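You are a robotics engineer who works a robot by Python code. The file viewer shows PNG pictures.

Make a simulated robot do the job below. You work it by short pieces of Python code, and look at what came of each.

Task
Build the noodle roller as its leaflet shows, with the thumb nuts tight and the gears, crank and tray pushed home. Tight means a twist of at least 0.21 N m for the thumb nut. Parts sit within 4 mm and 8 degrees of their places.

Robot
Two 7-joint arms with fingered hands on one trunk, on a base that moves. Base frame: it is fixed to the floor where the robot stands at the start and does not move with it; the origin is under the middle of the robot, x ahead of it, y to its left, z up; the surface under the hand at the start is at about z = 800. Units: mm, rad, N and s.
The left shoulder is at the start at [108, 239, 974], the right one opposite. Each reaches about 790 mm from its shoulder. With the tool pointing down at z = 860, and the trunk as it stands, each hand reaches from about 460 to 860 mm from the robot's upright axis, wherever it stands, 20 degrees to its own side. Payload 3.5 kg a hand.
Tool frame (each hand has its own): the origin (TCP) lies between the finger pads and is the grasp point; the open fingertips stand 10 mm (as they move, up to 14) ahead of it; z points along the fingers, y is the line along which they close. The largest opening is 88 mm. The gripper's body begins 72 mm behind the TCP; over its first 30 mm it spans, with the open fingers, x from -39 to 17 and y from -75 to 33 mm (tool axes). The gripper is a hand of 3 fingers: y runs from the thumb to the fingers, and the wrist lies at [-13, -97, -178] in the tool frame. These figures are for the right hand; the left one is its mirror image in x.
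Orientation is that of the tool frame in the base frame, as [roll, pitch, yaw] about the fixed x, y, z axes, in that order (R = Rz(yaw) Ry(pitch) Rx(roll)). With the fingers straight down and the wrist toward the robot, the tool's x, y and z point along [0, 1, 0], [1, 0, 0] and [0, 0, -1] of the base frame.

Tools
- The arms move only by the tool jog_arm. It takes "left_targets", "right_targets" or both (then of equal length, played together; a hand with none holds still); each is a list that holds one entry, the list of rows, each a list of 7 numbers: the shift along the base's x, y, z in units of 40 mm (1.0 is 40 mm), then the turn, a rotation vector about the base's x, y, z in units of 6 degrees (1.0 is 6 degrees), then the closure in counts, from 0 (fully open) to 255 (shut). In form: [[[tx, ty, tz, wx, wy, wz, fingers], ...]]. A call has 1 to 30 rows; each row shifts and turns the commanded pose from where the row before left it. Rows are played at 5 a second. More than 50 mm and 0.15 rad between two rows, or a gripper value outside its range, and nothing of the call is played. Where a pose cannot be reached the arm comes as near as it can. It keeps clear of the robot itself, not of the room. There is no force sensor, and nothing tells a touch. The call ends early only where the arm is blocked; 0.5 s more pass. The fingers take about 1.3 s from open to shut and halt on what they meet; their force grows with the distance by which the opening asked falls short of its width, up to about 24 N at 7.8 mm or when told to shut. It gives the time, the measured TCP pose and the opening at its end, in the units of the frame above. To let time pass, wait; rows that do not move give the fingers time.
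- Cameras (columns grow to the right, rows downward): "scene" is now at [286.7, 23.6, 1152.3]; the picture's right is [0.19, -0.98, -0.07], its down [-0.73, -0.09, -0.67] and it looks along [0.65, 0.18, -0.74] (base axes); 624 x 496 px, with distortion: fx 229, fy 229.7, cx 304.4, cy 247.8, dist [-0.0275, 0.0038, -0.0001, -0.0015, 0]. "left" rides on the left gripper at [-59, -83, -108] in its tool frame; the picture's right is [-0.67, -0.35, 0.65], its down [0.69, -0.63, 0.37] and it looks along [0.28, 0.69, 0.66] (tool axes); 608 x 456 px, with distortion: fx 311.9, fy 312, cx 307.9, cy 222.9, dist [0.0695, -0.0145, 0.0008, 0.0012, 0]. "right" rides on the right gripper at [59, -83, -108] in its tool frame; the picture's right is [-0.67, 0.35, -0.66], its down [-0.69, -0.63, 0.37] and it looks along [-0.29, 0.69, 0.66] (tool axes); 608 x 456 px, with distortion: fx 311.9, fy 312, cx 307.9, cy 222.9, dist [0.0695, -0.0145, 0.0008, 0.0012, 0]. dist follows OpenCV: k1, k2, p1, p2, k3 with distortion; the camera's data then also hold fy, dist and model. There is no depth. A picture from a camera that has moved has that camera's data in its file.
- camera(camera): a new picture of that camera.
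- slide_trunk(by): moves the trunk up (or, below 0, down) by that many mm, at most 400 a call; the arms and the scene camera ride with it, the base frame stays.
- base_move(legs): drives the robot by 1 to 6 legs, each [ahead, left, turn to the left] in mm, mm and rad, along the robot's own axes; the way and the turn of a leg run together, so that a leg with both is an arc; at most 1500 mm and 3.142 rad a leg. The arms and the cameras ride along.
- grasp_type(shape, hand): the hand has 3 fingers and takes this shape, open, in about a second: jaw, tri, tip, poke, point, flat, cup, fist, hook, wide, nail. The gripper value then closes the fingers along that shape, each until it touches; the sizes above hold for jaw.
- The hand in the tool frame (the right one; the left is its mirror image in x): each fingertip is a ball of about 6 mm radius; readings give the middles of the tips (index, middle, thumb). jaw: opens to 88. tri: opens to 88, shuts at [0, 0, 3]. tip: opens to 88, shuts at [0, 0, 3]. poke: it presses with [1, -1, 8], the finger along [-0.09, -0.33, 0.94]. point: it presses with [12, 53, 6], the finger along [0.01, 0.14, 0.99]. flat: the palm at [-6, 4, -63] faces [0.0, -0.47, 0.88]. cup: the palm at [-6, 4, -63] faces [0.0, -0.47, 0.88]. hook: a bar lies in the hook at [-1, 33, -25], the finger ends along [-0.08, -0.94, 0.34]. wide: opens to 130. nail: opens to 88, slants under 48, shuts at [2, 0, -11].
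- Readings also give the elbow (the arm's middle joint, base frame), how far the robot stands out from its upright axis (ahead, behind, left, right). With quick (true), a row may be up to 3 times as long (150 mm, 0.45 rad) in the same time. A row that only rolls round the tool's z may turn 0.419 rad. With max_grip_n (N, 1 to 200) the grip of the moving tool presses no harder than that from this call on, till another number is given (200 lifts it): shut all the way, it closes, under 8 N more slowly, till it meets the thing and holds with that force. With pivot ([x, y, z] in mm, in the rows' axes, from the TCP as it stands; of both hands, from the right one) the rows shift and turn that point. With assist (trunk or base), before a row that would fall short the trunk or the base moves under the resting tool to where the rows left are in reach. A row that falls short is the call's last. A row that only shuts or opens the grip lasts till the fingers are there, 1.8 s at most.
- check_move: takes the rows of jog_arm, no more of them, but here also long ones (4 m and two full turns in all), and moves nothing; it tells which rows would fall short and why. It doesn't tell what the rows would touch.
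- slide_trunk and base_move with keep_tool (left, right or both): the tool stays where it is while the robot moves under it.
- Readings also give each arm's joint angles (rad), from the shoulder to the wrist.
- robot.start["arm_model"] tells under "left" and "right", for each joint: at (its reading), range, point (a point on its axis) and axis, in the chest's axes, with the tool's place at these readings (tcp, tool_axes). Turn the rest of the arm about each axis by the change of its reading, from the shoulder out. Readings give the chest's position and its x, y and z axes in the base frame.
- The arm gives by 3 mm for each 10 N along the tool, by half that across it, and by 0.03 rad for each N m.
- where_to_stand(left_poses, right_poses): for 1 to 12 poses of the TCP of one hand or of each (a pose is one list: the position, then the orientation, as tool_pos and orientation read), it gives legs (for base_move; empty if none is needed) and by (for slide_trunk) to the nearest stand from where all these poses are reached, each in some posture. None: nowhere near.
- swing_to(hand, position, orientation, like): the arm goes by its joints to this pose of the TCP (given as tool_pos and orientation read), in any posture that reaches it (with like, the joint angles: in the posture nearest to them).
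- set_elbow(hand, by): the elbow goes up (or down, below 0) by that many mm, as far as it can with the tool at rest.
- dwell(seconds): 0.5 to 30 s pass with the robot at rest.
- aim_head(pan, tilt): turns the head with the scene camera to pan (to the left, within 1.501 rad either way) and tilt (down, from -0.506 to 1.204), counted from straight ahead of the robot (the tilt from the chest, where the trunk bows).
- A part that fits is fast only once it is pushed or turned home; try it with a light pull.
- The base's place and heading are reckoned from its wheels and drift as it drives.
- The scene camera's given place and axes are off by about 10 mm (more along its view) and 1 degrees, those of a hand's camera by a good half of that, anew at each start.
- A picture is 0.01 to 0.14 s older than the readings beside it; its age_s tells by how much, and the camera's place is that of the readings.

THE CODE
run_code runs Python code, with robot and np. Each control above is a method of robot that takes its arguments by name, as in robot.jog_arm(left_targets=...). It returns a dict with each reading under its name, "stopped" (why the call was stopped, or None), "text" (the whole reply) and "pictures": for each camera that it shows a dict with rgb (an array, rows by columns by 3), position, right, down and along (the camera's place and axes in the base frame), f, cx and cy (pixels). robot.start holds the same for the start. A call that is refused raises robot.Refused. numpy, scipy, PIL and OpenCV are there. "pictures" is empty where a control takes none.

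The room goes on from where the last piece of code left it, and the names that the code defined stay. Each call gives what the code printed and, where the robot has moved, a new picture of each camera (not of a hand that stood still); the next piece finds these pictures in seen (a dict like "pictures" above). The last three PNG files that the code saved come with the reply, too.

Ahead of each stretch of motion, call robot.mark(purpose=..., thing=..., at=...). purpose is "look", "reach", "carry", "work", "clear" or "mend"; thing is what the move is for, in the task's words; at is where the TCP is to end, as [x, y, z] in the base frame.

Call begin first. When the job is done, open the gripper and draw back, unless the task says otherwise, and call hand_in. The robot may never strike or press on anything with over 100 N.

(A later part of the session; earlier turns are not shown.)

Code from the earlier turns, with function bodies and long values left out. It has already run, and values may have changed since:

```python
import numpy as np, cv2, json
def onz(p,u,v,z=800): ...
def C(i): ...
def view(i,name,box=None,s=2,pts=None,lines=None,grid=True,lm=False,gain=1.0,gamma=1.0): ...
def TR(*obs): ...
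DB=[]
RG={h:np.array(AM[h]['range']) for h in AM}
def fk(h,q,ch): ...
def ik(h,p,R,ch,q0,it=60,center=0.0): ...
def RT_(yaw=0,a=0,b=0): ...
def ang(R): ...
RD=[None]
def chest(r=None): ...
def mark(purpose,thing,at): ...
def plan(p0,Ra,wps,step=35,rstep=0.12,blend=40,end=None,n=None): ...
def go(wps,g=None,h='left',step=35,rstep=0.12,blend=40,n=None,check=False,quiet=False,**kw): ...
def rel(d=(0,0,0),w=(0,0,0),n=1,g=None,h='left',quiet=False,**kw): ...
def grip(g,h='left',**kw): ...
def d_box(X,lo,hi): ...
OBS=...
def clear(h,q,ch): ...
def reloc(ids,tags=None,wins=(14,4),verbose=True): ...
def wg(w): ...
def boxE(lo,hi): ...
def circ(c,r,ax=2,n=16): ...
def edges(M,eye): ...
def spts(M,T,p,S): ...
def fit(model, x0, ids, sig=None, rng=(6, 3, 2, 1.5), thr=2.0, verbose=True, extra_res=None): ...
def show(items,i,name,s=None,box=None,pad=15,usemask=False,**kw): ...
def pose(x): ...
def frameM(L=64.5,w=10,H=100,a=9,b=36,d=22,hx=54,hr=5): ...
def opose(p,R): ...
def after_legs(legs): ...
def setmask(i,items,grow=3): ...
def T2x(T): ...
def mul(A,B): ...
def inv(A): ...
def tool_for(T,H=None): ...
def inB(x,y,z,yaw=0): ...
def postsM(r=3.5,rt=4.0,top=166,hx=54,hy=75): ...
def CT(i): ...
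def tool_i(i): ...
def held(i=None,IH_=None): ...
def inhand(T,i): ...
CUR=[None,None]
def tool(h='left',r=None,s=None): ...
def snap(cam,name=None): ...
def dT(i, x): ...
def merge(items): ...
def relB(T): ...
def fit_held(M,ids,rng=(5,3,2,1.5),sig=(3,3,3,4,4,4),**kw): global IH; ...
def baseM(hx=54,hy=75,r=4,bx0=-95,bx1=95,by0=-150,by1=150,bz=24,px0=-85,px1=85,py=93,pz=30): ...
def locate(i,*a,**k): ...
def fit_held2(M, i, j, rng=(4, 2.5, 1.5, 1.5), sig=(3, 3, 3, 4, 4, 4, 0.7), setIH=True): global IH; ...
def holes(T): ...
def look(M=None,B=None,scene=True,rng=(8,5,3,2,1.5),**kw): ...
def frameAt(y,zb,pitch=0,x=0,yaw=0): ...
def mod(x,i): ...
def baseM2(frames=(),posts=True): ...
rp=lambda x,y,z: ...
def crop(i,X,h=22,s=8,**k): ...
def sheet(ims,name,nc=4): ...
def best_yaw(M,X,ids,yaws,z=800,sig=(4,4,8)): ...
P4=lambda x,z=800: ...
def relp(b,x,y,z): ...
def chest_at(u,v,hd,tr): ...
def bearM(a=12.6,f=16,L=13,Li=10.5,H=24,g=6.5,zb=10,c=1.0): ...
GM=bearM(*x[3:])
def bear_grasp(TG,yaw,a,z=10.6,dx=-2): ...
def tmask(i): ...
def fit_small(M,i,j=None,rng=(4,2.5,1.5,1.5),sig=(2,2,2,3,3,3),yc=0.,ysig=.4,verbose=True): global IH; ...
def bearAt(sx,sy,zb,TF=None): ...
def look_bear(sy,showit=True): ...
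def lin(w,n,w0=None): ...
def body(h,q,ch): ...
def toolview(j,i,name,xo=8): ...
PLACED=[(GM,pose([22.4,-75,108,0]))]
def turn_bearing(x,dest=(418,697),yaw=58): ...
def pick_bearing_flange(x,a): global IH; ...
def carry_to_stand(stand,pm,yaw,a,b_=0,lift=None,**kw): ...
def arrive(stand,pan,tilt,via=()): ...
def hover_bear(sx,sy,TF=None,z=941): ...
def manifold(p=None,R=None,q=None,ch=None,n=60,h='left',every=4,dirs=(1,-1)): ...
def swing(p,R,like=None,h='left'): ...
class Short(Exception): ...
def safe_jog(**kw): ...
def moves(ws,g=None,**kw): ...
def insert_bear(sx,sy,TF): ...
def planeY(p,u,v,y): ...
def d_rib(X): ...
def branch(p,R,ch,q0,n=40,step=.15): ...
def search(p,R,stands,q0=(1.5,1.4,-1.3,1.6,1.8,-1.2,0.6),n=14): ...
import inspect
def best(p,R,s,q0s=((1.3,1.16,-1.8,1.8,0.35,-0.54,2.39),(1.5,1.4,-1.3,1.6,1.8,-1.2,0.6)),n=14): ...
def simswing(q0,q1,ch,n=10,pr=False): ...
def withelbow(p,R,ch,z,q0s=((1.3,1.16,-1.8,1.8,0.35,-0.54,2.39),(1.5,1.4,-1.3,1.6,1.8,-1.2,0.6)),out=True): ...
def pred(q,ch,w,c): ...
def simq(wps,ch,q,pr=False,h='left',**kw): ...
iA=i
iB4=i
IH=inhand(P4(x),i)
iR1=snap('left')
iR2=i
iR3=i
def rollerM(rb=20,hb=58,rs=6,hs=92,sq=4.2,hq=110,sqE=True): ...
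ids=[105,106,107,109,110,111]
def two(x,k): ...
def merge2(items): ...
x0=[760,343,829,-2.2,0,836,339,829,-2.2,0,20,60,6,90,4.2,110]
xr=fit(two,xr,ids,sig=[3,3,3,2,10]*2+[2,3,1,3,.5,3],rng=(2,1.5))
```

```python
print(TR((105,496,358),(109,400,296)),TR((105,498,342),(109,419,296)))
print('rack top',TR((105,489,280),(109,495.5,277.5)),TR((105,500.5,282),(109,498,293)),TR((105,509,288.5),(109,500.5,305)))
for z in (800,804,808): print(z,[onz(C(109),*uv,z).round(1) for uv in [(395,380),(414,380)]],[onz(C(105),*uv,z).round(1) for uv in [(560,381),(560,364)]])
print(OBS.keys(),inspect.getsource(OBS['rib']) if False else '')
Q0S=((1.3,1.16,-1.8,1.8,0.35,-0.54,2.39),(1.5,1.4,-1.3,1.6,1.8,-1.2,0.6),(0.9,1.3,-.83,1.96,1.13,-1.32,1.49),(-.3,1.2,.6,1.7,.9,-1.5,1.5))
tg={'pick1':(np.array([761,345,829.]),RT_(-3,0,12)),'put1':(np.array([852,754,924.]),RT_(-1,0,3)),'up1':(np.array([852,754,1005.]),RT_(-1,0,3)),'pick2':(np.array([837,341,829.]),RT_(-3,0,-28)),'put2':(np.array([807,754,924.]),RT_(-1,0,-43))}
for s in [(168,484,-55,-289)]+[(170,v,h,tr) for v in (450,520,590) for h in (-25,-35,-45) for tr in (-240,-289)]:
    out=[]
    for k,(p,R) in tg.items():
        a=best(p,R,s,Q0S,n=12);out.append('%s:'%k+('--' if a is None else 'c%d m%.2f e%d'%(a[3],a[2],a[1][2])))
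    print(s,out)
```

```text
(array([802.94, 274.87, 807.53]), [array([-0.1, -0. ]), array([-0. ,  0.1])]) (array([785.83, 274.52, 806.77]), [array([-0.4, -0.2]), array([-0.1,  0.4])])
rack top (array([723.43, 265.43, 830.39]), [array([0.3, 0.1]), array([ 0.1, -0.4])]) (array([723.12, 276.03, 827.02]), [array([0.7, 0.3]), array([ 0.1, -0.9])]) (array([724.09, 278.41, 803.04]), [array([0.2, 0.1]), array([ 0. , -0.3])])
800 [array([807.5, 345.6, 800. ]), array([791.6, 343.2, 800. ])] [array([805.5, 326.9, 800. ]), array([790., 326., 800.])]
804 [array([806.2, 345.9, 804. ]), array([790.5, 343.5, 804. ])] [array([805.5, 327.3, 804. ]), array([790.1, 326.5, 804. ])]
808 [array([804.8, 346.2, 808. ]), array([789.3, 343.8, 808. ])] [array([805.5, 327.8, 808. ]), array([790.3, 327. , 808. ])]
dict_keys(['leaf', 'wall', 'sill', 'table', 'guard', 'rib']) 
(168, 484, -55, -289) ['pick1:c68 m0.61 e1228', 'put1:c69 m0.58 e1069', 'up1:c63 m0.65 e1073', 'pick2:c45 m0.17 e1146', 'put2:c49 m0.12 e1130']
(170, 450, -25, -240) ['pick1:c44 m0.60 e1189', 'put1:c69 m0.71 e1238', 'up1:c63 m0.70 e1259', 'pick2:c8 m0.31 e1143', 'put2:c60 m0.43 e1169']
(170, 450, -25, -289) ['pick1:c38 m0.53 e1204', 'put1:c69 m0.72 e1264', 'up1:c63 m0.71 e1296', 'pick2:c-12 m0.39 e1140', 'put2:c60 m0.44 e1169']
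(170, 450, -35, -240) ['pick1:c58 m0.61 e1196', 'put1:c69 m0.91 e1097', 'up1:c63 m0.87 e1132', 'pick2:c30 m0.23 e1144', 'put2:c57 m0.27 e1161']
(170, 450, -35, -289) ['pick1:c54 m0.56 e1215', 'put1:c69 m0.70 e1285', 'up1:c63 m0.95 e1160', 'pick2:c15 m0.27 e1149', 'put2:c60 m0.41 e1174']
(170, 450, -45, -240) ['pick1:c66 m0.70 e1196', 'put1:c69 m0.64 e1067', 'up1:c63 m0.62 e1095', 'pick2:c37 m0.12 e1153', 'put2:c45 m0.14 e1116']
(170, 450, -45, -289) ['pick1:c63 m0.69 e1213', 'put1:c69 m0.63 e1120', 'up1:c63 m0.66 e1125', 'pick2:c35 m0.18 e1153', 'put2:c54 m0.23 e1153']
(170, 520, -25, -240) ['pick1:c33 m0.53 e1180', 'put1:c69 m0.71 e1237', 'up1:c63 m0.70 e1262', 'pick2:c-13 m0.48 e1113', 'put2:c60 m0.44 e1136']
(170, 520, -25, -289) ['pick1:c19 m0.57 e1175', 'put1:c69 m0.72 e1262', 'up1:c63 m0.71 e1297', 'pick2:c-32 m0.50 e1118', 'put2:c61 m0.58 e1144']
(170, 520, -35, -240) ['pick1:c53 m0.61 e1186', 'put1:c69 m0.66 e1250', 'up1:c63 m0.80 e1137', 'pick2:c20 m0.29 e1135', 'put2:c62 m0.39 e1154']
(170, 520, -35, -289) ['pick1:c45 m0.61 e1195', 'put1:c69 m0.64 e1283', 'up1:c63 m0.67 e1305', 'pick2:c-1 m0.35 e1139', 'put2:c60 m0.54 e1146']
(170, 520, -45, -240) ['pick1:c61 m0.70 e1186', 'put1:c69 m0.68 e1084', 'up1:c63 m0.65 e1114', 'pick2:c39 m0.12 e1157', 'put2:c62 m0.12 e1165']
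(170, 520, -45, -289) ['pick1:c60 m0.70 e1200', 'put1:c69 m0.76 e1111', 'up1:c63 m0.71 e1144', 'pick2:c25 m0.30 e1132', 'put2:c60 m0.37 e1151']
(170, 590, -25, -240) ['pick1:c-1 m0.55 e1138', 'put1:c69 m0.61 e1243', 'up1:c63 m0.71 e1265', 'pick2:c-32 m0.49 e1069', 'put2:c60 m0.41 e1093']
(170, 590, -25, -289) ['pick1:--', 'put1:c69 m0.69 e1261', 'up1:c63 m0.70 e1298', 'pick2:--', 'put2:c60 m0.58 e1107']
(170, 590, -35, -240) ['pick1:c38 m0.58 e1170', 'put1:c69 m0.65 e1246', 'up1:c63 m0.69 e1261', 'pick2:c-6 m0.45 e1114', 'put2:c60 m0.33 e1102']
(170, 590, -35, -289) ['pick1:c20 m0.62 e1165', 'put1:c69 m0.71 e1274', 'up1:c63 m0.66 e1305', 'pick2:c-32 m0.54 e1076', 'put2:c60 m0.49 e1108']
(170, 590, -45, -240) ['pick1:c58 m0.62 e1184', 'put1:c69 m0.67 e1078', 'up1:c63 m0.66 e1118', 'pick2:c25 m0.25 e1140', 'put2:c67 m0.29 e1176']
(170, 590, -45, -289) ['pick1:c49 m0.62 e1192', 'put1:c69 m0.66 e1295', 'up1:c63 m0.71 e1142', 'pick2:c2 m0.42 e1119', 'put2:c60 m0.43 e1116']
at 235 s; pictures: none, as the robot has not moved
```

```python
OBS['asm']=lambda X:d_box(X,[760,665,800],[900,845,970])
ch=chest();q0=np.array(RD[0]['left_joint angles']);p,R=tool()
qa=simq([(p+[0,0,85],R)],ch,q0)
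wP=(np.array([761,345,829.]),RT_(-3,0,12));wH=(wP[0]+[0,0,62],wP[1])
for a in branch(*wH,ch,Q0S[0],30,.15)[::3]: print('     ',a[0],a[1].round(),'%.2f'%a[2],a[3])
for z in (1230,1260):
    a=withelbow(*wH,ch,z);print(a);print(simswing(qa,a[0],ch,pr=z==1260))
    qb=simq([wP],ch,a[0])
    qc=simq([(wP[0]+[5,0,70],wP[1]),(np.array([815,450,1010.]),RT_(-2,0,8)),(np.array([848,754,1015.]),RT_(-1,0,3)),(np.array([852,754,924.]),RT_(-1,0,3))],ch,qb,pr=z==1260)
for a in branch(*tg['put1'],ch,Q0S[3],30,.15)[::3]: print('     ',a[0],a[1].round(),'%.2f'%a[2],a[3])
```

```text
err 0.0 margin 0.30 j5 {'asm': -3} end [-0.54  1.23  0.82  1.33  2.56 -2.   -0.52] elb [ 564.  834. 1153.]
      [ 1.67  1.29 -2.23  1.78  1.39 -0.98  2.23] [ 680.  560. 1291.] 0.34 72
      [ 1.86  1.16 -2.54  1.77  1.39 -0.76  2.29] [ 667.  521. 1321.] 0.02 72
      [ 1.52  1.35 -2.01  1.78  1.39 -1.09  2.21] [ 685.  580. 1270.] 0.56 72
      [ 1.27  1.39 -1.67  1.79  1.39 -1.25  2.18] [ 687.  603. 1239.] 0.72 72
      [ 1.02  1.38 -1.33  1.79  1.39 -1.4   2.15] [ 686.  621. 1206.] 0.73 72
      [ 0.78  1.32 -0.99  1.78  1.37 -1.56  2.11] [ 680.  635. 1168.] 0.73 60
      [ 0.57  1.19 -0.66  1.77  1.34 -1.74  2.07] [ 666.  643. 1121.] 0.74 20
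      [ 0.43  1.   -0.37  1.76  1.28 -1.95  1.99] [ 642.  641. 1066.] 0.75 -32
      [ 0.37  0.76 -0.11  1.76  1.16 -2.15  1.87] [ 605.  620. 1011.] 0.71 -52
      [ 0.37  0.5   0.12  1.76  0.97 -2.27  1.69] [562. 583. 970.] 0.59 -37
      [ 0.41  0.28  0.31  1.76  0.73 -2.28  1.45] [522. 539. 951.] 0.58 -52
      [ 0.48  0.1   0.49  1.77  0.48 -2.21  1.2 ] [490. 495. 949.] 0.50 -38
(array([ 1.2 ,  1.39, -1.57,  1.79,  1.39, -1.29,  2.17]), array([ 687.04,  608.32, 1229.96]), np.float64(0.724386671252867), 72)
{'leaf': 40, 'wall': 84, 'sill': 71, 'table': 106, 'guard': 148, 'rib': 109, 'asm': 54}
  err 0.1 margin 0.73 j4 {'leaf': 66, 'table': 59} end [ 1.1   1.28 -1.59  1.67  1.26 -1.18  2.19] elb [ 687.  591. 1194.]
  err 0.0 margin 0.19 j2 {'leaf': 67, 'sill': 61, 'table': 66, 'asm': -12} end [ 1.28  2.18 -2.25  1.66  1.18 -0.22  1.25] elb [ 574.  800. 1319.]
(array([ 1.42,  1.37, -1.87,  1.79,  1.39, -1.16,  2.2 ]), array([ 686.22,  589.71, 1257.79]), np.float64(0.6955347994354169), 72)
   [ 803.  680. 1009.] [-93.  -7.   2.] [ 564.  834. 1153.] {'leaf': 131, 'wall': 94, 'sill': 96, 'table': 240, 'guard': 158, 'rib': 261, 'asm': 72}
   [793. 618. 970.] [-84. -17.   9.] [ 588.  806. 1136.] {'leaf': 102, 'wall': 84, 'sill': 74, 'table': 196, 'guard': 147, 'rib': 220, 'asm': 57}
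   [779. 556. 940.] [-74. -21.  18.] [ 610.  775. 1126.] {'leaf': 75, 'wall': 86, 'sill': 71, 'table': 162, 'guard': 147, 'rib': 190, 'asm': 80}
   [763. 500. 919.] [-64. -21.  27.] [ 630.  742. 1124.] {'leaf': 53, 'wall': 99, 'sill': 77, 'table': 136, 'guard': 160, 'rib': 166, 'asm': 107}
   [747. 452. 903.] [-54. -17.  34.] [ 648.  711. 1128.] {'leaf': 38, 'wall': 120, 'sill': 92, 'table': 118, 'guard': 179, 'rib': 146, 'asm': 118}
   [734. 412. 891.] [-46. -11.  36.] [ 662.  681. 1139.] {'leaf': 37, 'wall': 146, 'sill': 115, 'table': 106, 'guard': 203, 'rib': 133, 'asm': 135}
   [727. 382. 883.] [-38.  -5.  35.] [ 674.  654. 1155.] {'leaf': 50, 'wall': 172, 'sill': 140, 'table': 99, 'guard': 227, 'rib': 122, 'asm': 150}
   [726. 361. 878.] [-29.   0.  31.] [ 681.  630. 1177.] {'leaf': 66, 'wall': 186, 'sill': 159, 'table': 98, 'guard': 251, 'rib': 102, 'asm': 169}
   [732. 347. 878.] [-21.   3.  25.] [ 686.  612. 1201.] {'leaf': 85, 'wall': 184, 'sill': 167, 'table': 102, 'guard': 271, 'rib': 96, 'asm': 194}
   [744. 342. 882.] [-12.   3.  18.] [ 688.  598. 1229.] {'leaf': 77, 'wall': 177, 'sill': 162, 'table': 109, 'guard': 283, 'rib': 102, 'asm': 222}
   [761. 345. 891.] [-3.  0. 12.] [ 686.  590. 1258.] {'leaf': 72, 'wall': 166, 'sill': 147, 'table': 121, 'guard': 289, 'rib': 116, 'asm': 243}
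{'leaf': 37, 'wall': 84, 'sill': 71, 'table': 98, 'guard': 147, 'rib': 96, 'asm': 57}
  err 0.1 margin 0.68 j3 {'leaf': 67, 'table': 59} end [ 1.3   1.25 -1.88  1.67  1.26 -1.05  2.24] elb [ 688.  568. 1221.]
     [761. 345. 836.] [ 1.31  1.27 -1.88  1.68  1.28 -1.06  2.24] [ 688.  571. 1226.] {'leaf': 68, 'wall': 166, 'sill': 175, 'table': 66, 'guard': 286, 'rib': 100, 'asm': 220}
     [768. 350. 894.] [ 1.42  1.39 -1.87  1.78  1.39 -1.15  2.17] [ 686.  594. 1260.] {'leaf': 79, 'wall': 160, 'sill': 140, 'table': 124, 'guard': 289, 'rib': 122, 'asm': 242}
     [783. 382. 938.] [ 1.49  1.55 -1.87  1.87  1.44 -1.19  2.09] [ 677.  637. 1284.] {'leaf': 103, 'wall': 145, 'sill': 112, 'table': 169, 'guard': 290, 'rib': 151, 'asm': 246}
     [802. 421. 980.] [ 1.54  1.72 -1.85  1.93  1.49 -1.22  1.97] [ 661.  682. 1301.] {'leaf': 125, 'wall': 128, 'sill': 93, 'table': 211, 'guard': 290, 'rib': 173, 'asm': 221}
     [ 816.  467. 1008.] [ 1.57  1.88 -1.84  1.96  1.51 -1.22  1.84] [ 639.  725. 1310.] {'leaf': 144, 'wall': 115, 'sill': 82, 'table': 239, 'guard': 289, 'rib': 182, 'asm': 189}
     [ 823.  525. 1011.] [ 1.55  2.04 -1.86  2.    1.47 -1.14  1.7 ] [ 610.  765. 1313.] {'leaf': 150, 'wall': 109, 'sill': 77, 'table': 243, 'guard': 285, 'rib': 181, 'asm': 142}
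     [ 830.  585. 1012.] [ 1.52  2.19 -1.9   1.99  1.45 -1.02  1.52] [ 579.  797. 1315.] {'leaf': 154, 'wall': 104, 'sill': 72, 'table': 244, 'guard': 281, 'rib': 192, 'asm': 100}
     [ 836.  644. 1013.] [ 1.51  2.32 -1.94  1.94  1.46 -0.9   1.32] [ 549.  821. 1316.] {'leaf': 159, 'wall': 99, 'sill': 67, 'table': 245, 'guard': 278, 'rib': 211, 'asm': 78}
     [ 843.  703. 1014.] [ 1.51  2.41 -2.    1.86  1.53 -0.79  1.07] [ 524.  836. 1315.] {'leaf': 163, 'wall': 93, 'sill': 62, 'table': 246, 'guard': 276, 'rib': 231, 'asm': 78}
     [ 848.  748. 1000.] [ 1.54  2.44 -2.1   1.75  1.58 -0.67  0.87] [ 516.  842. 1309.] {'leaf': 169, 'wall': 89, 'sill': 63, 'table': 232, 'guard': 274, 'rib': 250, 'asm': 64}
     [851. 754. 946.] [ 1.6   2.34 -2.33  1.68  1.41 -0.47  0.95] [ 540.  832. 1298.] {'leaf': 169, 'wall': 86, 'sill': 64, 'table': 179, 'guard': 254, 'rib': 242, 'asm': 11}
  err 0.0 margin 0.11 j3 {'leaf': 68, 'sill': 61, 'table': 66, 'asm': -12} end [ 1.65  2.29 -2.45  1.65  1.31 -0.39  1.04] elb [ 553.  825. 1293.]
      [-0.71  0.99  0.77  1.65  1.29 -1.22  0.84] [ 495.  867. 1116.] 0.44 -11
      [-0.94  1.19  0.67  1.64  1.33 -0.93  0.93] [ 511.  877. 1187.] 0.21 -12
      [-1.13  1.35  0.63  1.63  1.34 -0.71  1.01] [ 529.  868. 1237.] 0.02 -12
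      [-0.56  0.86  0.86  1.66  1.25 -1.41  0.77] [ 491.  846. 1070.] 0.60 -12
      [-0.32  0.69  1.02  1.67  1.17 -1.67  0.65] [ 495.  796. 1011.] 0.84 -12
      [-0.06  0.57  1.21  1.68  1.05 -1.89  0.5 ] [513. 730. 974.] 0.83 -11
      [ 0.19  0.5   1.42  1.69  0.88 -2.02  0.3 ] [540. 661. 963.] 0.83 -33
      [ 0.43  0.48  1.61  1.69  0.67 -2.06  0.05] [571. 601. 977.] 0.80 -41
      [ 0.65  0.51  1.78  1.68  0.44 -2.02 -0.21] [ 600.  555. 1007.] 0.78 -50
      [ 0.84  0.57  1.94  1.68  0.2  -1.91 -0.47] [ 627.  523. 1048.] 0.63 -50
      [ 1.03  0.66  2.08  1.68 -0.03 -1.77 -0.73] [ 649.  505. 1096.] 0.49 -12
      [ 1.2   0.77  2.2   1.67 -0.26 -1.59 -0.97] [ 667.  501. 1150.] 0.36 -12
      [ 1.38  0.9   2.31  1.66 -0.47 -1.39 -1.21] [ 679.  512. 1205.] 0.25 -12
at 235 s; pictures: none, as the robot has not moved
```

```python
def runq(wps,ch,q,**kw):
    kw.setdefault('step',25);kw.setdefault('rstep',.09)
    p0,Ra,_,_=fk('left',q,ch);ps=plan(p0,Ra,wps,**kw);lo,hi=RG['left'].T;worst=0;mm=np.full(7,9.);cl={}
    for p,R in ps:
        q,e=ik('left',p,R,ch,q);worst=max(worst,e);mm=np.minimum(mm,np.minimum(q-lo,hi-q))
        for k,v in clear('left',q,ch).items(): cl[k]=min(cl.get(k,999),v)
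    cl.pop('asm');cl.pop('table');k=min(cl,key=cl.get)
    return q,'e%.0f m%.2f(j%d) %s%d'%(worst,mm.min(),mm.argmin()+1,k,cl[k])
def shuttle(S,pick,path,zs=(1150,1180)):
    ch=chest_at(*S)
    for z in zs:
        try: a=withelbow(*pick,ch,z,q0s=Q0S[:1])
        except ValueError: print('   none');continue
        q,s=runq(path,ch,a[0]);print('   ',int(a[1][2]),a[0],s,q,fk('left',q,ch)[2][3].round())
P1=[(np.array([765,345,900.]),RT_(-3,0,12)),(np.array([815,450,1005.]),RT_(-2,0,8)),(np.array([848,754,1010.]),RT_(-1,0,3)),tg['put1']]
pk2=(np.array([837,341,829.]),RT_(-3,0,-24))
P2=[(np.array([837,345,900.]),RT_(-3,0,-24)),(np.array([830,450,1005.]),RT_(-2,0,-25)),(np.array([810,754,1010.]),RT_(-1,0,-40)),(np.array([807,754,924.]),RT_(-1,0,-41))]
for S in [(168,484,-55,-289),(172,480,-45,-289),(172,520,-45,-260),(172,450,-40,-260),(172,540,-52,-289),(172,480,-45,-320)]:
    print(S);shuttle(S,tg['pick1'],P1);shuttle(S,pk2,P2,(1140,1160))
```

```text
(168, 484, -55, -289)
    1150 [ 0.78  1.26 -1.15  1.7   1.23 -1.38  2.13] e0 m0.21(j2) leaf53 [-0.01  2.13 -1.29  1.69  2.03  0.17  0.54] [ 613.  734. 1348.]
    1182 [ 0.99  1.3  -1.45  1.7   1.24 -1.24  2.19] e0 m0.19(j2) sill60 [ 1.15  2.18 -2.18  1.67  1.09 -0.15  1.34] [ 580.  788. 1326.]
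    1138 [ 0.9   1.16 -1.5   1.61  0.63 -1.58  2.68] e69 m0.02(j3) leaf18 [ 1.41  2.36 -2.55  2.09 -0.38 -1.18  2.98] [ 532.  827. 1314.]
    1161 [ 1.06  1.15 -1.74  1.61  0.69 -1.55  2.8 ] e69 m0.02(j3) leaf18 [ 1.41  2.36 -2.55  2.09 -0.38 -1.18  2.98] [ 532.  827. 1314.]
(172, 480, -45, -289)
    1148 [ 1.04  1.05 -1.36  1.56  1.26 -1.35  2.07] e0 m0.39(j2) leaf48 [ 0.83  2.01 -1.68  1.68  1.21 -0.3   1.3 ] [ 572.  821. 1313.]
    1177 [ 1.2   1.06 -1.61  1.56  1.29 -1.23  2.12] e0 m0.38(j2) sill60 [ 1.12  2.01 -1.95  1.67  1.22 -0.33  1.27] [ 569.  825. 1309.]
    1138 [ 1.12  0.93 -1.69  1.46  0.66 -1.51  2.64] e44 m0.02(j3) leaf18 [ 1.44  2.09 -2.55  2.08 -0.27 -1.29  2.98] [ 546.  846. 1302.]
    1157 [ 1.23  0.91 -1.87  1.46  0.72 -1.47  2.73] e44 m0.02(j3) leaf18 [ 1.44  2.09 -2.55  2.08 -0.27 -1.29  2.98] [ 546.  846. 1302.]
(172, 520, -45, -260)
    1153 [ 1.28  1.03 -1.54  1.55  1.38 -1.34  2.13] e0 m0.34(j2) leaf48 [ 1.2   2.08 -1.86  1.79  1.27 -0.51  1.31] [ 564.  864. 1288.]
    1183 [ 1.43  1.02 -1.78  1.55  1.42 -1.2   2.16] e0 m0.33(j2) sill60 [ 1.52  2.11 -2.12  1.78  1.28 -0.57  1.27] [ 558.  872. 1277.]
    1139 [ 1.32  0.9  -1.82  1.48  0.81 -1.54  2.68] e20 m0.02(j3) leaf18 [ 1.51  2.11 -2.55  2.17 -0.23 -1.39  2.98] [ 551.  880. 1270.]
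    1159 [ 1.42  0.87 -1.99  1.48  0.87 -1.49  2.77] e20 m0.02(j3) leaf18 [ 1.51  2.11 -2.55  2.17 -0.23 -1.39  2.98] [ 551.  880. 1270.]
(172, 450, -40, -260)
    1152 [ 1.22  1.1  -1.5   1.66  1.32 -1.33  2.08] e0 m0.39(j2) leaf47 [ 1.12  2.03 -1.8   1.65  1.55 -0.4   0.91] [ 544.  820. 1284.]
    1182 [ 1.38  1.1  -1.74  1.66  1.34 -1.2   2.12] e0 m0.38(j2) sill60 [ 1.42  2.05 -2.06  1.64  1.52 -0.44  0.91] [ 541.  825. 1277.]
    1141 [ 1.29  0.98 -1.81  1.6   0.7  -1.52  2.67] e23 m0.02(j3) leaf18 [ 1.54  2.14 -2.55  2.05 -0.41 -1.19  2.98] [ 510.  846. 1270.]
    1162 [ 1.4   0.94 -1.98  1.59  0.75 -1.48  2.76] e23 m0.02(j3) leaf18 [ 1.54  2.14 -2.55  2.05 -0.41 -1.19  2.98] [ 510.  846. 1270.]
(172, 540, -52, -289)
    1147 [ 1.03  1.06 -1.34  1.5   1.3  -1.38  2.13] e0 m0.30(j2) leaf51 [ 0.9   2.09 -1.8   1.8   0.94 -0.36  1.68] [ 594.  841. 1326.]
    1183 [ 1.22  1.07 -1.65  1.5   1.35 -1.22  2.17] e0 m0.29(j2) sill60 [ 1.26  2.11 -2.1   1.79  1.01 -0.42  1.56] [ 587.  853. 1316.]
    1139 [ 1.12  0.94 -1.69  1.41  0.75 -1.54  2.68] e48 m0.02(j3) leaf18 [ 1.42  2.14 -2.55  2.17 -0.16 -1.4   2.98] [ 575.  867. 1305.]
    1158 [ 1.23  0.92 -1.87  1.4   0.81 -1.5   2.76] e48 m0.02(j3) leaf18 [ 1.42  2.14 -2.55  2.17 -0.16 -1.4   2.98] [ 575.  867. 1305.]
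(172, 480, -45, -320)
    1149 [ 0.94  0.97 -1.29  1.45  1.19 -1.33  2.02] e0 m0.46(j2) leaf50 [ 0.61  1.92 -1.52  1.62  1.02 -0.27  1.5 ] [ 583.  818. 1323.]
    1178 [ 1.08  0.99 -1.54  1.45  1.24 -1.2   2.07] e0 m0.47(j2) leaf60 [ 0.9   1.92 -1.82  1.62  0.99 -0.27  1.51] [ 584.  817. 1324.]
    1138 [ 1.01  0.85 -1.62  1.33  0.57 -1.44  2.59] e60 m0.02(j3) leaf18 [ 1.38  1.98 -2.55  2.04 -0.2  -1.32  2.98] [ 566.  832. 1328.]
    1157 [ 1.11  0.84 -1.8   1.33  0.64 -1.42  2.69] e60 m0.02(j3) leaf18 [ 1.38  1.98 -2.55  2.04 -0.2  -1.32  2.98] [ 566.  832. 1328.]
at 235 s; pictures: none, as the robot has not moved
```

```python
a=withelbow(*wH,ch,1235);qH=a[0]
for via in [(np.array([800,600,1040.]),RT_(-75,-5)),(np.array([800,540,1060.]),RT_(-65,0))]:
    qa=simq([(p+[0,0,75],R),via],ch,q0);print(simswing(qa,qH,ch,pr=True))
qb=simq([wP],ch,qH);qc=simq([(wP[0]+[3,0,40],wP[1]),(np.array([790,365,1015.]),RT_(-8,0,8))],ch,qb)
for S in [(170,520,-33,-289),(170,550,-30,-289)]:
    ch2=chest_at(*S);print(fk('left',qc,ch2)[0],ang(fk('left',qc,ch2)[1]));simq([(np.array([848,754,1010.]),RT_(-1,0,3)),tg['put1']],ch2,qc)
```

```text
err 0.0 margin 0.37 j5 {'asm': -2} end [-0.55  1.21  0.86  1.65  2.29 -1.64 -0.16] elb [ 559.  837. 1148.]
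   [ 800.  600. 1040.] [-75.  -5.  -0.] [ 559.  837. 1148.] {'leaf': 133, 'wall': 131, 'sill': 110, 'table': 272, 'guard': 152, 'rib': 217, 'asm': 122}
   [ 787.  545. 1002.] [-69. -13.   5.] [ 582.  811. 1133.] {'leaf': 105, 'wall': 126, 'sill': 103, 'table': 231, 'guard': 143, 'rib': 186, 'asm': 124}
   [770. 493. 972.] [-62. -18.  12.] [ 604.  782. 1124.] {'leaf': 80, 'wall': 130, 'sill': 107, 'table': 197, 'guard': 143, 'rib': 169, 'asm': 134}
   [751. 447. 948.] [-55. -19.  18.] [ 624.  752. 1122.] {'leaf': 58, 'wall': 140, 'sill': 116, 'table': 170, 'guard': 153, 'rib': 155, 'asm': 128}
   [734. 409. 929.] [-48. -18.  24.] [ 641.  723. 1125.] {'leaf': 42, 'wall': 157, 'sill': 131, 'table': 149, 'guard': 171, 'rib': 138, 'asm': 131}
   [721. 379. 914.] [-40. -14.  28.] [ 656.  695. 1134.] {'leaf': 36, 'wall': 176, 'sill': 147, 'table': 133, 'guard': 192, 'rib': 129, 'asm': 139}
   [713. 357. 901.] [-34. -10.  29.] [ 668.  670. 1148.] {'leaf': 43, 'wall': 195, 'sill': 162, 'table': 121, 'guard': 215, 'rib': 110, 'asm': 145}
   [713. 343. 892.] [-27.  -5.  27.] [ 677.  647. 1166.] {'leaf': 58, 'wall': 198, 'sill': 172, 'table': 113, 'guard': 237, 'rib': 95, 'asm': 158}
   [722. 337. 886.] [-19.  -2.  24.] [ 683.  629. 1187.] {'leaf': 72, 'wall': 194, 'sill': 176, 'table': 111, 'guard': 257, 'rib': 92, 'asm': 178}
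   [738. 338. 886.] [-11.   0.  18.] [ 686.  615. 1210.] {'leaf': 73, 'wall': 182, 'sill': 165, 'table': 113, 'guard': 274, 'rib': 100, 'asm': 201}
   [761. 345. 891.] [-3. -0. 12.] [ 687.  605. 1236.] {'leaf': 72, 'wall': 166, 'sill': 147, 'table': 121, 'guard': 284, 'rib': 116, 'asm': 227}
{'leaf': 36, 'wall': 126, 'sill': 103, 'table': 111, 'guard': 143, 'rib': 92, 'asm': 122}
  err 0.0 margin 0.37 j5 {'asm': -3} end [-0.52  1.28  0.81  1.84  2.02 -1.45  0.16] elb [ 573.  828. 1163.]
   [ 800.  540. 1060.] [-65.   0.   0.] [ 573.  828. 1163.] {'leaf': 130, 'wall': 139, 'sill': 123, 'table': 293, 'guard': 170, 'rib': 177, 'asm': 173}
   [ 786.  496. 1023.] [-60.  -7.   4.] [ 593.  804. 1149.] {'leaf': 105, 'wall': 144, 'sill': 113, 'table': 254, 'guard': 162, 'rib': 164, 'asm': 169}
   [769. 453. 992.] [-55. -13.   8.] [ 612.  778. 1140.] {'leaf': 83, 'wall': 154, 'sill': 119, 'table': 221, 'guard': 160, 'rib': 162, 'asm': 159}
   [750. 415. 967.] [-49. -15.  13.] [ 630.  751. 1136.] {'leaf': 64, 'wall': 167, 'sill': 132, 'table': 192, 'guard': 168, 'rib': 145, 'asm': 149}
   [733. 384. 945.] [-43. -15.  18.] [ 645.  723. 1138.] {'leaf': 51, 'wall': 181, 'sill': 148, 'table': 169, 'guard': 181, 'rib': 133, 'asm': 147}
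   [719. 359. 926.] [-37. -14.  22.] [ 658.  697. 1145.] {'leaf': 46, 'wall': 193, 'sill': 162, 'table': 149, 'guard': 199, 'rib': 123, 'asm': 147}
   [712. 343. 911.] [-31. -11.  24.] [ 669.  673. 1156.] {'leaf': 51, 'wall': 201, 'sill': 173, 'table': 134, 'guard': 219, 'rib': 101, 'asm': 152}
   [711. 333. 899.] [-24.  -7.  24.] [ 677.  651. 1172.] {'leaf': 57, 'wall': 202, 'sill': 180, 'table': 122, 'guard': 239, 'rib': 90, 'asm': 164}
   [720. 331. 891.] [-18.  -4.  21.] [ 683.  632. 1191.] {'leaf': 66, 'wall': 197, 'sill': 177, 'table': 116, 'guard': 258, 'rib': 89, 'asm': 181}
   [736. 335. 888.] [-11.  -1.  17.] [ 686.  616. 1212.] {'leaf': 70, 'wall': 185, 'sill': 166, 'table': 115, 'guard': 275, 'rib': 98, 'asm': 203}
   [761. 345. 891.] [-3. -0. 12.] [ 687.  605. 1236.] {'leaf': 72, 'wall': 166, 'sill': 147, 'table': 121, 'guard': 284, 'rib': 116, 'asm': 227}
{'leaf': 46, 'wall': 139, 'sill': 113, 'table': 115, 'guard': 160, 'rib': 89, 'asm': 147}
  err 0.1 margin 0.73 j4 {'leaf': 66, 'table': 59} end [ 1.14  1.27 -1.65  1.67  1.26 -1.16  2.2 ] elb [ 687.  587. 1200.]
  err 0.1 margin 0.61 j4 {'leaf': 67, 'table': 66} end [ 1.43  1.63 -1.55  1.9   1.58 -1.4   1.94] elb [ 671.  657. 1291.]
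[ 797.08  635.09 1012.96] [13.62  0.14  8.09]
  err 0.0 margin 0.62 j4 {'sill': 63, 'asm': -12} end [ 1.14  1.7  -1.65  1.62  1.28 -0.65  1.33] elb [ 561.  891. 1268.]
[ 790.19  697.75 1012.96] [16.62  0.14  8.09]
  err 0.0 margin 0.63 j4 {'sill': 63, 'asm': -12} end [ 1.17  1.57 -1.59  1.6   1.28 -0.77  1.39] elb [ 567.  916. 1253.]
at 235 s; pictures: none, as the robot has not moved
```

```python
rel((0,0,70),n=3,quiet=True)
mark("reach","roller",wP[0])
go([(np.array([800,555,1055.]),RT_(-67,0))],g=wg(64),step=40)
cl=simswing(np.array(RD[0]['left_joint angles']),qH,chest());print(cl);assert min(cl.values())>35
swing(*wH,like=qH)
i=snap('left');iR4=i;reloc([i],wins=(8,4),verbose=True)
show([two(xr,0)],i,'a.png',box=(150,100,608,456),s=2.6,gamma=.8,usemask=True)
```

```text
left tcp [ 799.67  553.43 1055.1 ] ang [-66.89   0.06   0.09] w 65.0 q [-0.543, 1.239, 0.853, 1.84, 2.054, -1.489, 0.096] elb [ 564.  833. 1156.] rob [167.98 484.09 -54.64] tr [-289.0, 165.0] t 237.7  
{'leaf': 41, 'wall': 143, 'sill': 116, 'table': 115, 'guard': 151, 'rib': 86, 'asm': 144}
left tcp [760.1  343.71 891.6 ] ang [-3.12 -0.   12.18] w 65.0 q [1.232, 1.401, -1.609, 1.812, 1.389, -1.276, 2.182] elb [ 689.  605. 1237.] rob [168.08 484.07 -54.64] tr [-289.0, 165.0] t 241.0  
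116 0 ; 116 0 ; BA 834 pts 10751 obs median 0.07
scene [3.48 1.16 5.99] [0.81 0.59 0.05] sd [0.43 0.55 0.64] [0.04 0.05 0.05]
left [0.6  1.98 1.82] [-0.66  0.26 -0.28] sd [0.61 0.41 0.64] [0.06 0.04 0.05]
right [-0.72 -5.63 11.72] [-0.13  0.46 -0.07] sd [0.61 0.6  0.68] [0.07 0.06 0.07]
stand 15 [ 2.43 -4.02] 0.43 sd [0.87 0.89]
116 116 left 0 None [0. 0. 0.] [0. 0. 0.]
at 241 s; pictures: scene, left, a.png
```

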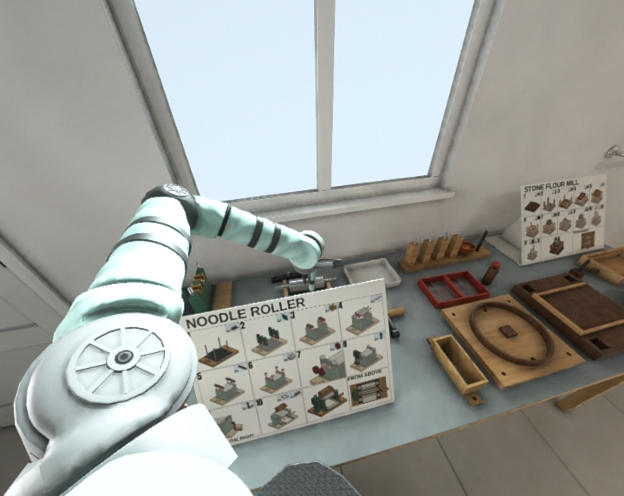

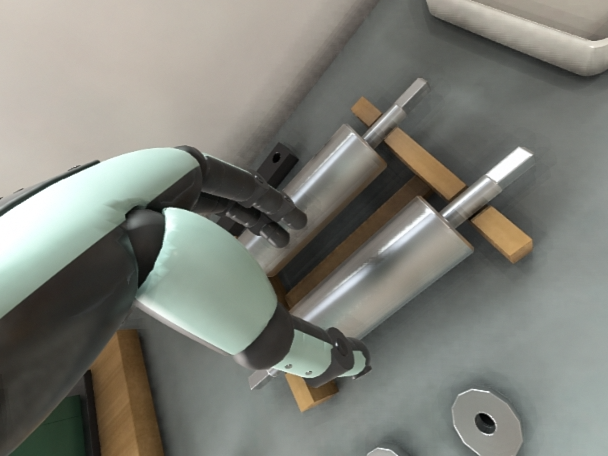

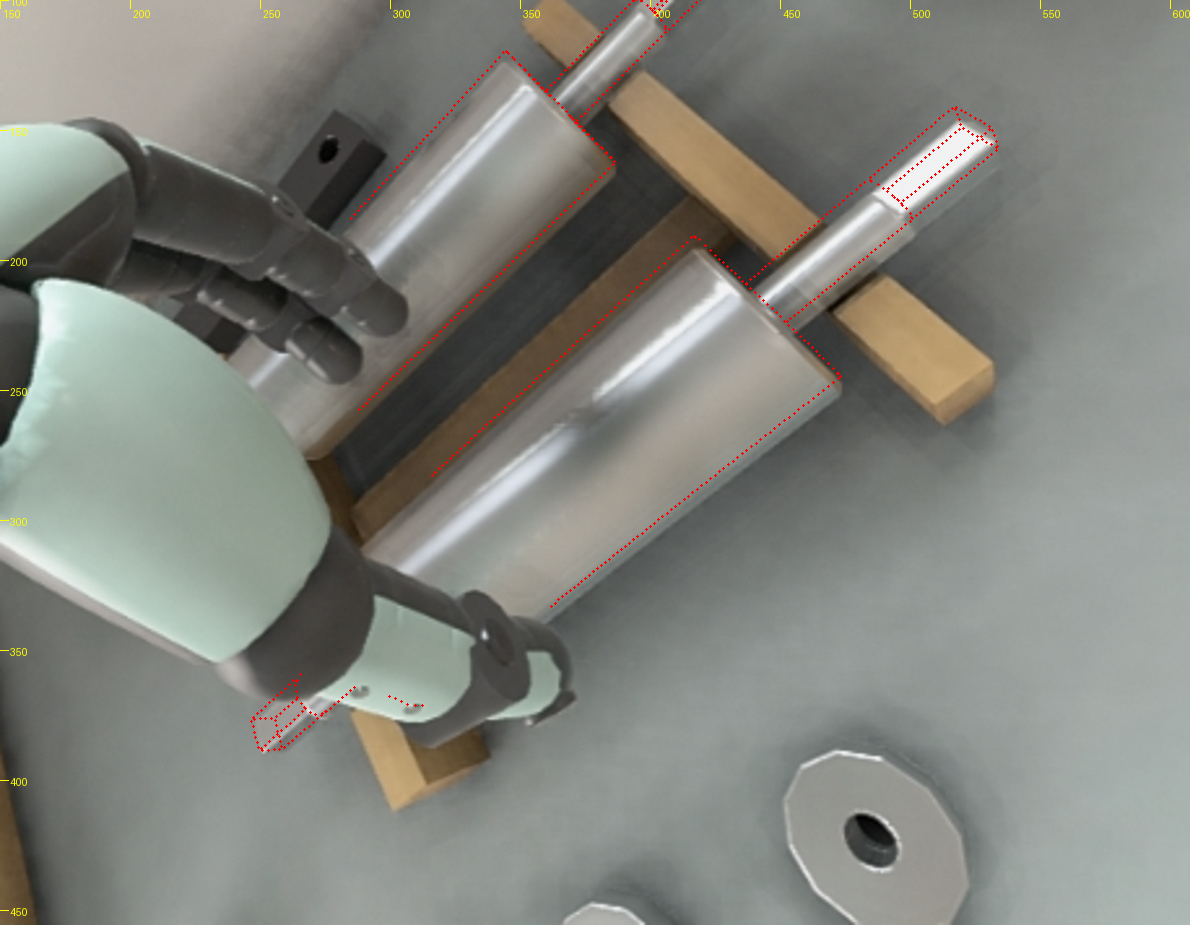

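```python
ids=[105,106,107,109,111,iR4]
def twoC(x,k):
    M,T=two(x,k);n=ids.index(k);return M,mul(dT(k,x[16+6*n:22+6*n]),T)
x0=np.r_[xr,np.zeros(6*len(ids))];sg=[3,3,3,2,10]*2+[2,3,1,3,.5,3]+[1.2,1.2,1.2,.12,.12,.12]*len(ids)
xc=fit(twoC,x0,ids,sig=sg,rng=(6,3,2,1.5),verbose=False);print(xc[:16]);print(xc[16:].reshape(-1,6))
show([twoC(xc,iR4)],iR4,'a.png',box=(405,135,545,275),s=7,gamma=.8)
view(iR4,'b.png',(470,135,545,210),12,gamma=.9);view(iR4,'c.png',(365,70,440,145),12,gamma=.9)
```

```text
[760.59 345.46 828.25  -3.27  10.59 836.73 341.16 828.49  -3.31   9.23  21.1   60.3    5.98  89.98   4.21 110.3 ]
[[ 0.07  0.06 -0.59 -0.    0.03  0.01]
 [-0.09 -0.33  0.63  0.03 -0.01  0.05]
 [ 1.04  0.46 -1.3  -0.04  0.03 -0.  ]
 [ 0.88  0.25  0.52 -0.01  0.07 -0.01]
 [-0.5  -0.24  0.14 -0.02 -0.03 -0.02]
 [-1.02 -0.92  0.21  0.04 -0.04 -0.09]]
at 241 s; pictures: a.png, b.png, c.png
```

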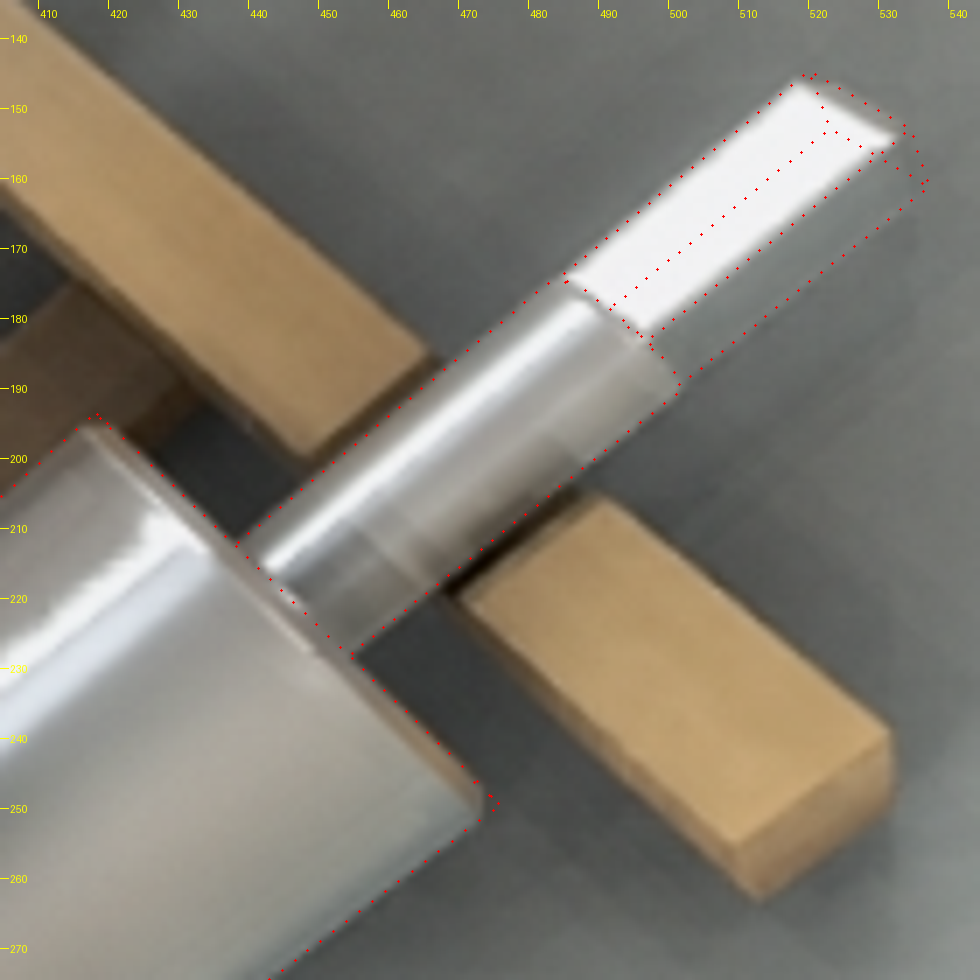

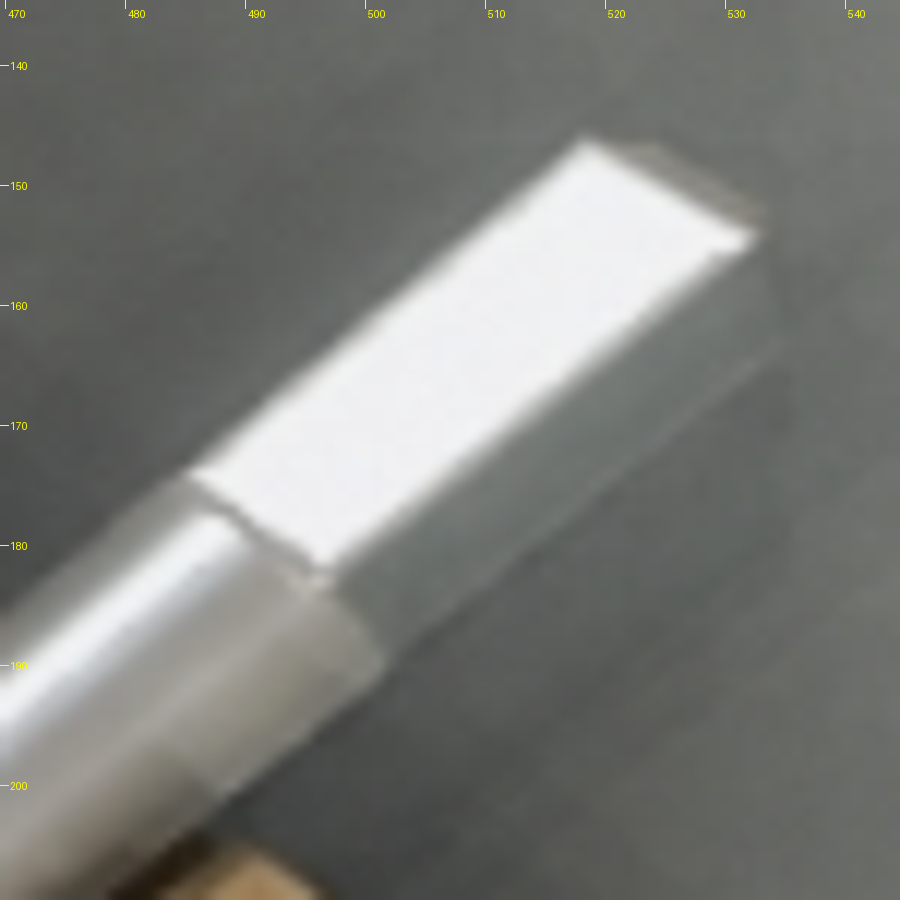

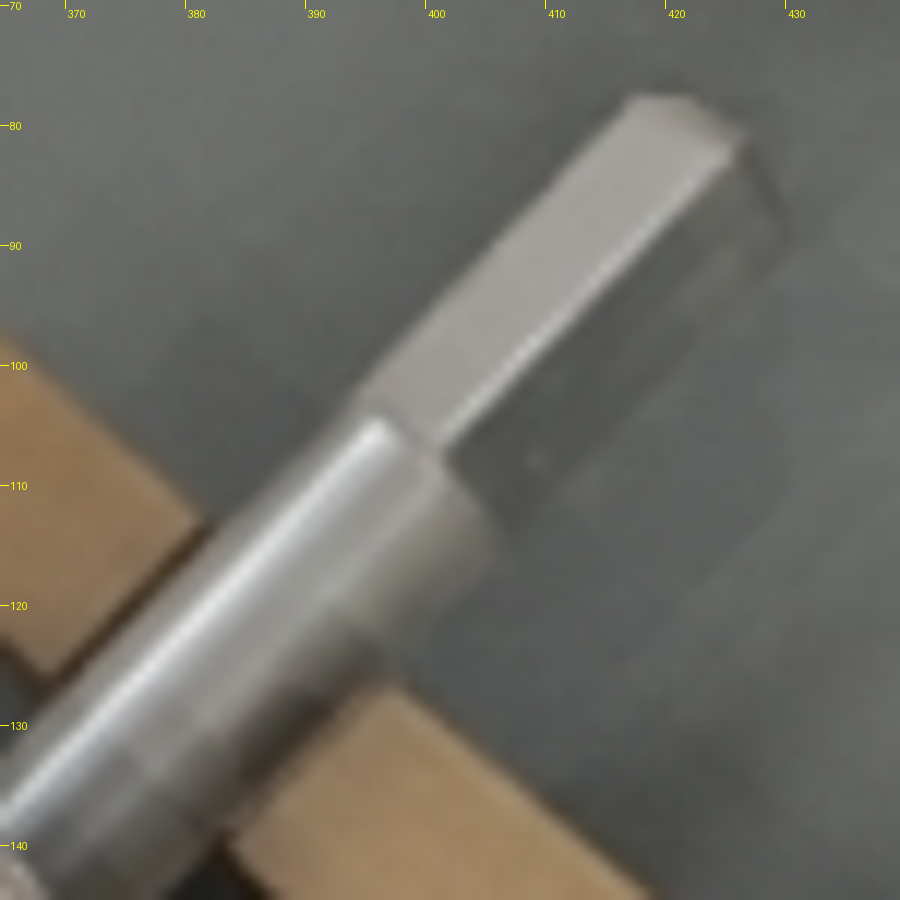

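```python
RM=rollerM(21,60.2,6,90,4.2,110)
DB[iR4]['d']=DB[iR4]['d']+xc[-6:]*[1,1,1,1/57.3,1/57.3,1/57.3]
TR1=pose([*xc[:3],xc[3],11.5,0]);TR2=pose([*xc[5:8],xc[8],10.5,0])
print(tool()[0],CUR[0])
R=RT_(xc[3],0,12);w=(TR1[0]-R[:,0]*1.0+R[:,2]*0.5,R)
mark("reach","roller",w[0])
go([(w[0]+[0,0,30],R),(w[0]+[0,0,5],R),w],step=16,blend=8,g=wg(58))
i=snap('left');IH=inhand(TR1,i);x=fit(lambda x,k:(RM,mul(TR1,pose(x))),np.zeros(6),[i],sig=[2,2,2,.4,2,.4],rng=(5,3,2,1.5));IH=inhand(mul(TR1,pose(x)),i);print(IH[0],RD[0]['left_fingertips'])
show([(RM,held(i))],i,'a.png',box=(150,20,608,420),s=2.6,gamma=.8,usemask=True)
```

```text
[761.82 344.6  890.89] 116
left tcp [759.95 344.45 829.9 ] ang [-3.    0.11 11.72] w 59.5 q [1.117, 1.286, -1.62, 1.696, 1.244, -1.182, 2.22] elb [ 691.  588. 1196.] rob [167.98 484.08 -54.64] tr [-289.0, 165.0] t 242.4  
fit [-1.19 -0.64  1.68 -0.17  3.41  0.07] n [345] med 0.18 sd [0.06 0.04 0.08 0.05 0.52 0.06]
[ 0.33 -0.37 -1.13] [[-4.9, 35.2, 3.7], [10.8, 35.4, 3.7], [0.1, -36.2, 2.8]]
at 242 s; pictures: scene, left, a.png
```

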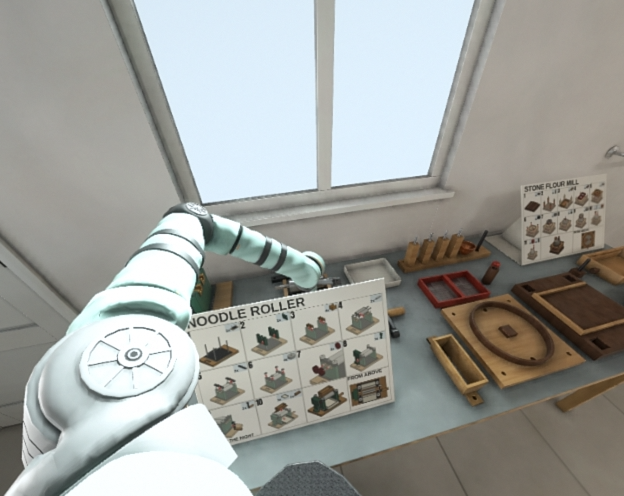

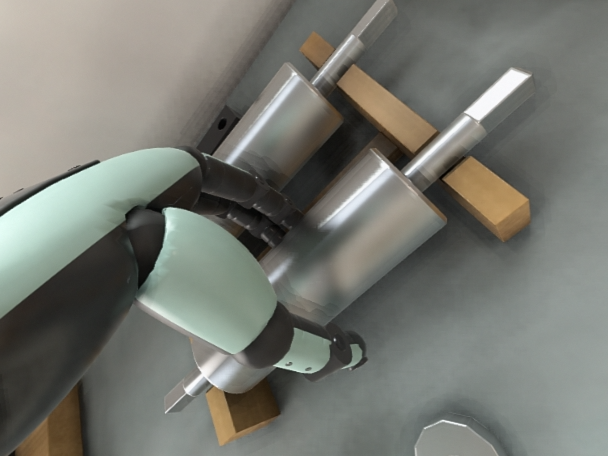

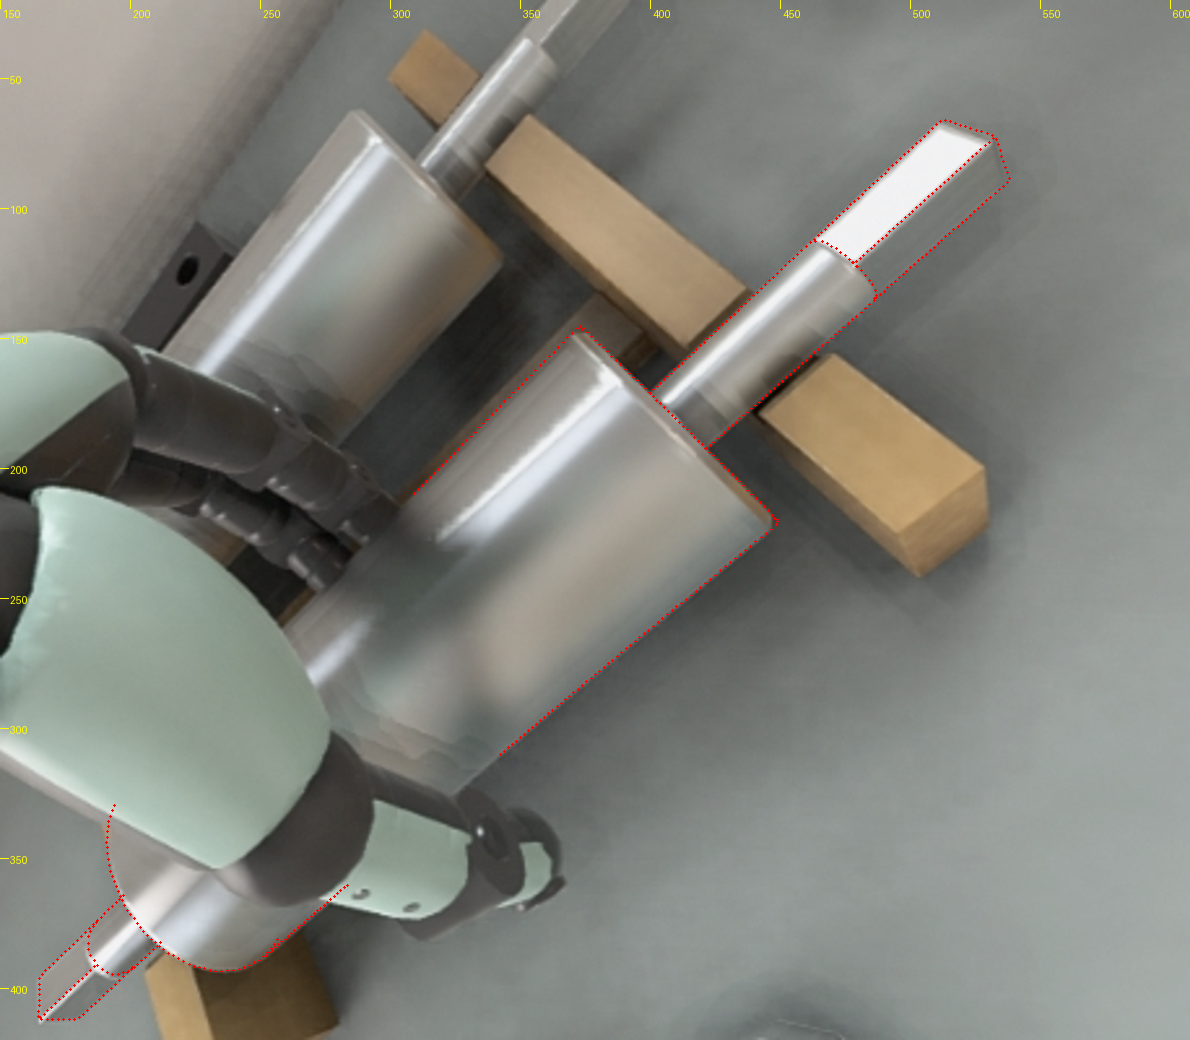

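```python
iR5=i
xx=fit(lambda x,k:(RM,mul(TR2,pose(x))),np.zeros(6),[i],sig=[2,2,2,.4,5,.4],rng=(5,3,2,1.5))
grip(255,max_grip_n=22);print(RD[0]['left_fingertips'])
def fitR(i,rng=(6,4,2.5,1.5,1.5),sig=(3,3,3,4,6,4),show_=True):
    global IH
    ms=DB[i].pop('mask',None);T0=held(i);x=fit(lambda x,k:(RM,mul(T0,pose(x))),np.zeros(6),[i],sig=sig,rng=rng);IH=mul(IH,pose(x))
    print('IH',IH[0],'axis in tool',IH[1][:,1],'map',T2x(held(i)))
    if show_: show([(RM,held(i))],i,'a.png',box=(150,20,608,430),s=2.6,gamma=.8,usemask=True)
    if ms is not None: DB[i]['mask']=ms
i=snap('left');fitR(i)
mark("carry","roller",[852,754,924])
rel((0,0,28),n=3)
i=snap('left');fitR(i);print(RD[0]['left_fingertips'])
```

```text
fit [-1.66 -0.84  1.9  -0.08 -0.72  0.13] n [166] med 0.09 sd [0.38 0.1  0.21 0.2  0.91 0.13]
left tcp [760.4  345.18 827.8 ] ang [-3.    0.11 11.72] w 30.7 q [1.115, 1.288, -1.62, 1.698, 1.241, -1.18, 2.222] elb [ 691.  590. 1195.] rob [167.98 484.08 -54.64] tr [-289.0, 165.0] t 244.4  
[[-6.1, 21.2, 2.4], [9.3, 22.0, 2.4], [-0.3, -24.7, 3.2]]
fit [-0.97 -0.66  0.84 -0.    1.1   0.06] n [355] med 0.20 sd [0.07 0.04 0.08 0.06 0.51 0.07]
IH [-0.33 -1.3  -2.02] axis in tool [ 1.    0.01 -0.  ] map [759.65 344.43 830.51  -3.3   16.09   0.11]
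left tcp [758.56 345.14 855.3 ] ang [-3.06  0.11 11.72] w 30.3 q [1.155, 1.342, -1.604, 1.765, 1.299, -1.234, 2.215] elb [ 691.  599. 1213.] rob [167.98 484.08 -54.64] tr [-289.0, 165.0] t 245.9  
fit [ 0.91 -0.16 -0.22  0.28 -4.4  -2.16] n [312] med 0.38 sd [0.08 0.04 0.1  0.09 2.06 0.07]
IH [-0.49 -0.41 -1.73] axis in tool [1.   0.   0.04] map [758.4  345.5  856.57  -3.1   11.72  -2.02]
[[-6.1, 21.2, 2.4], [8.9, 22.1, 3.3], [-0.3, -24.7, 3.2]]
at 246 s; pictures: scene, left, a.png
```

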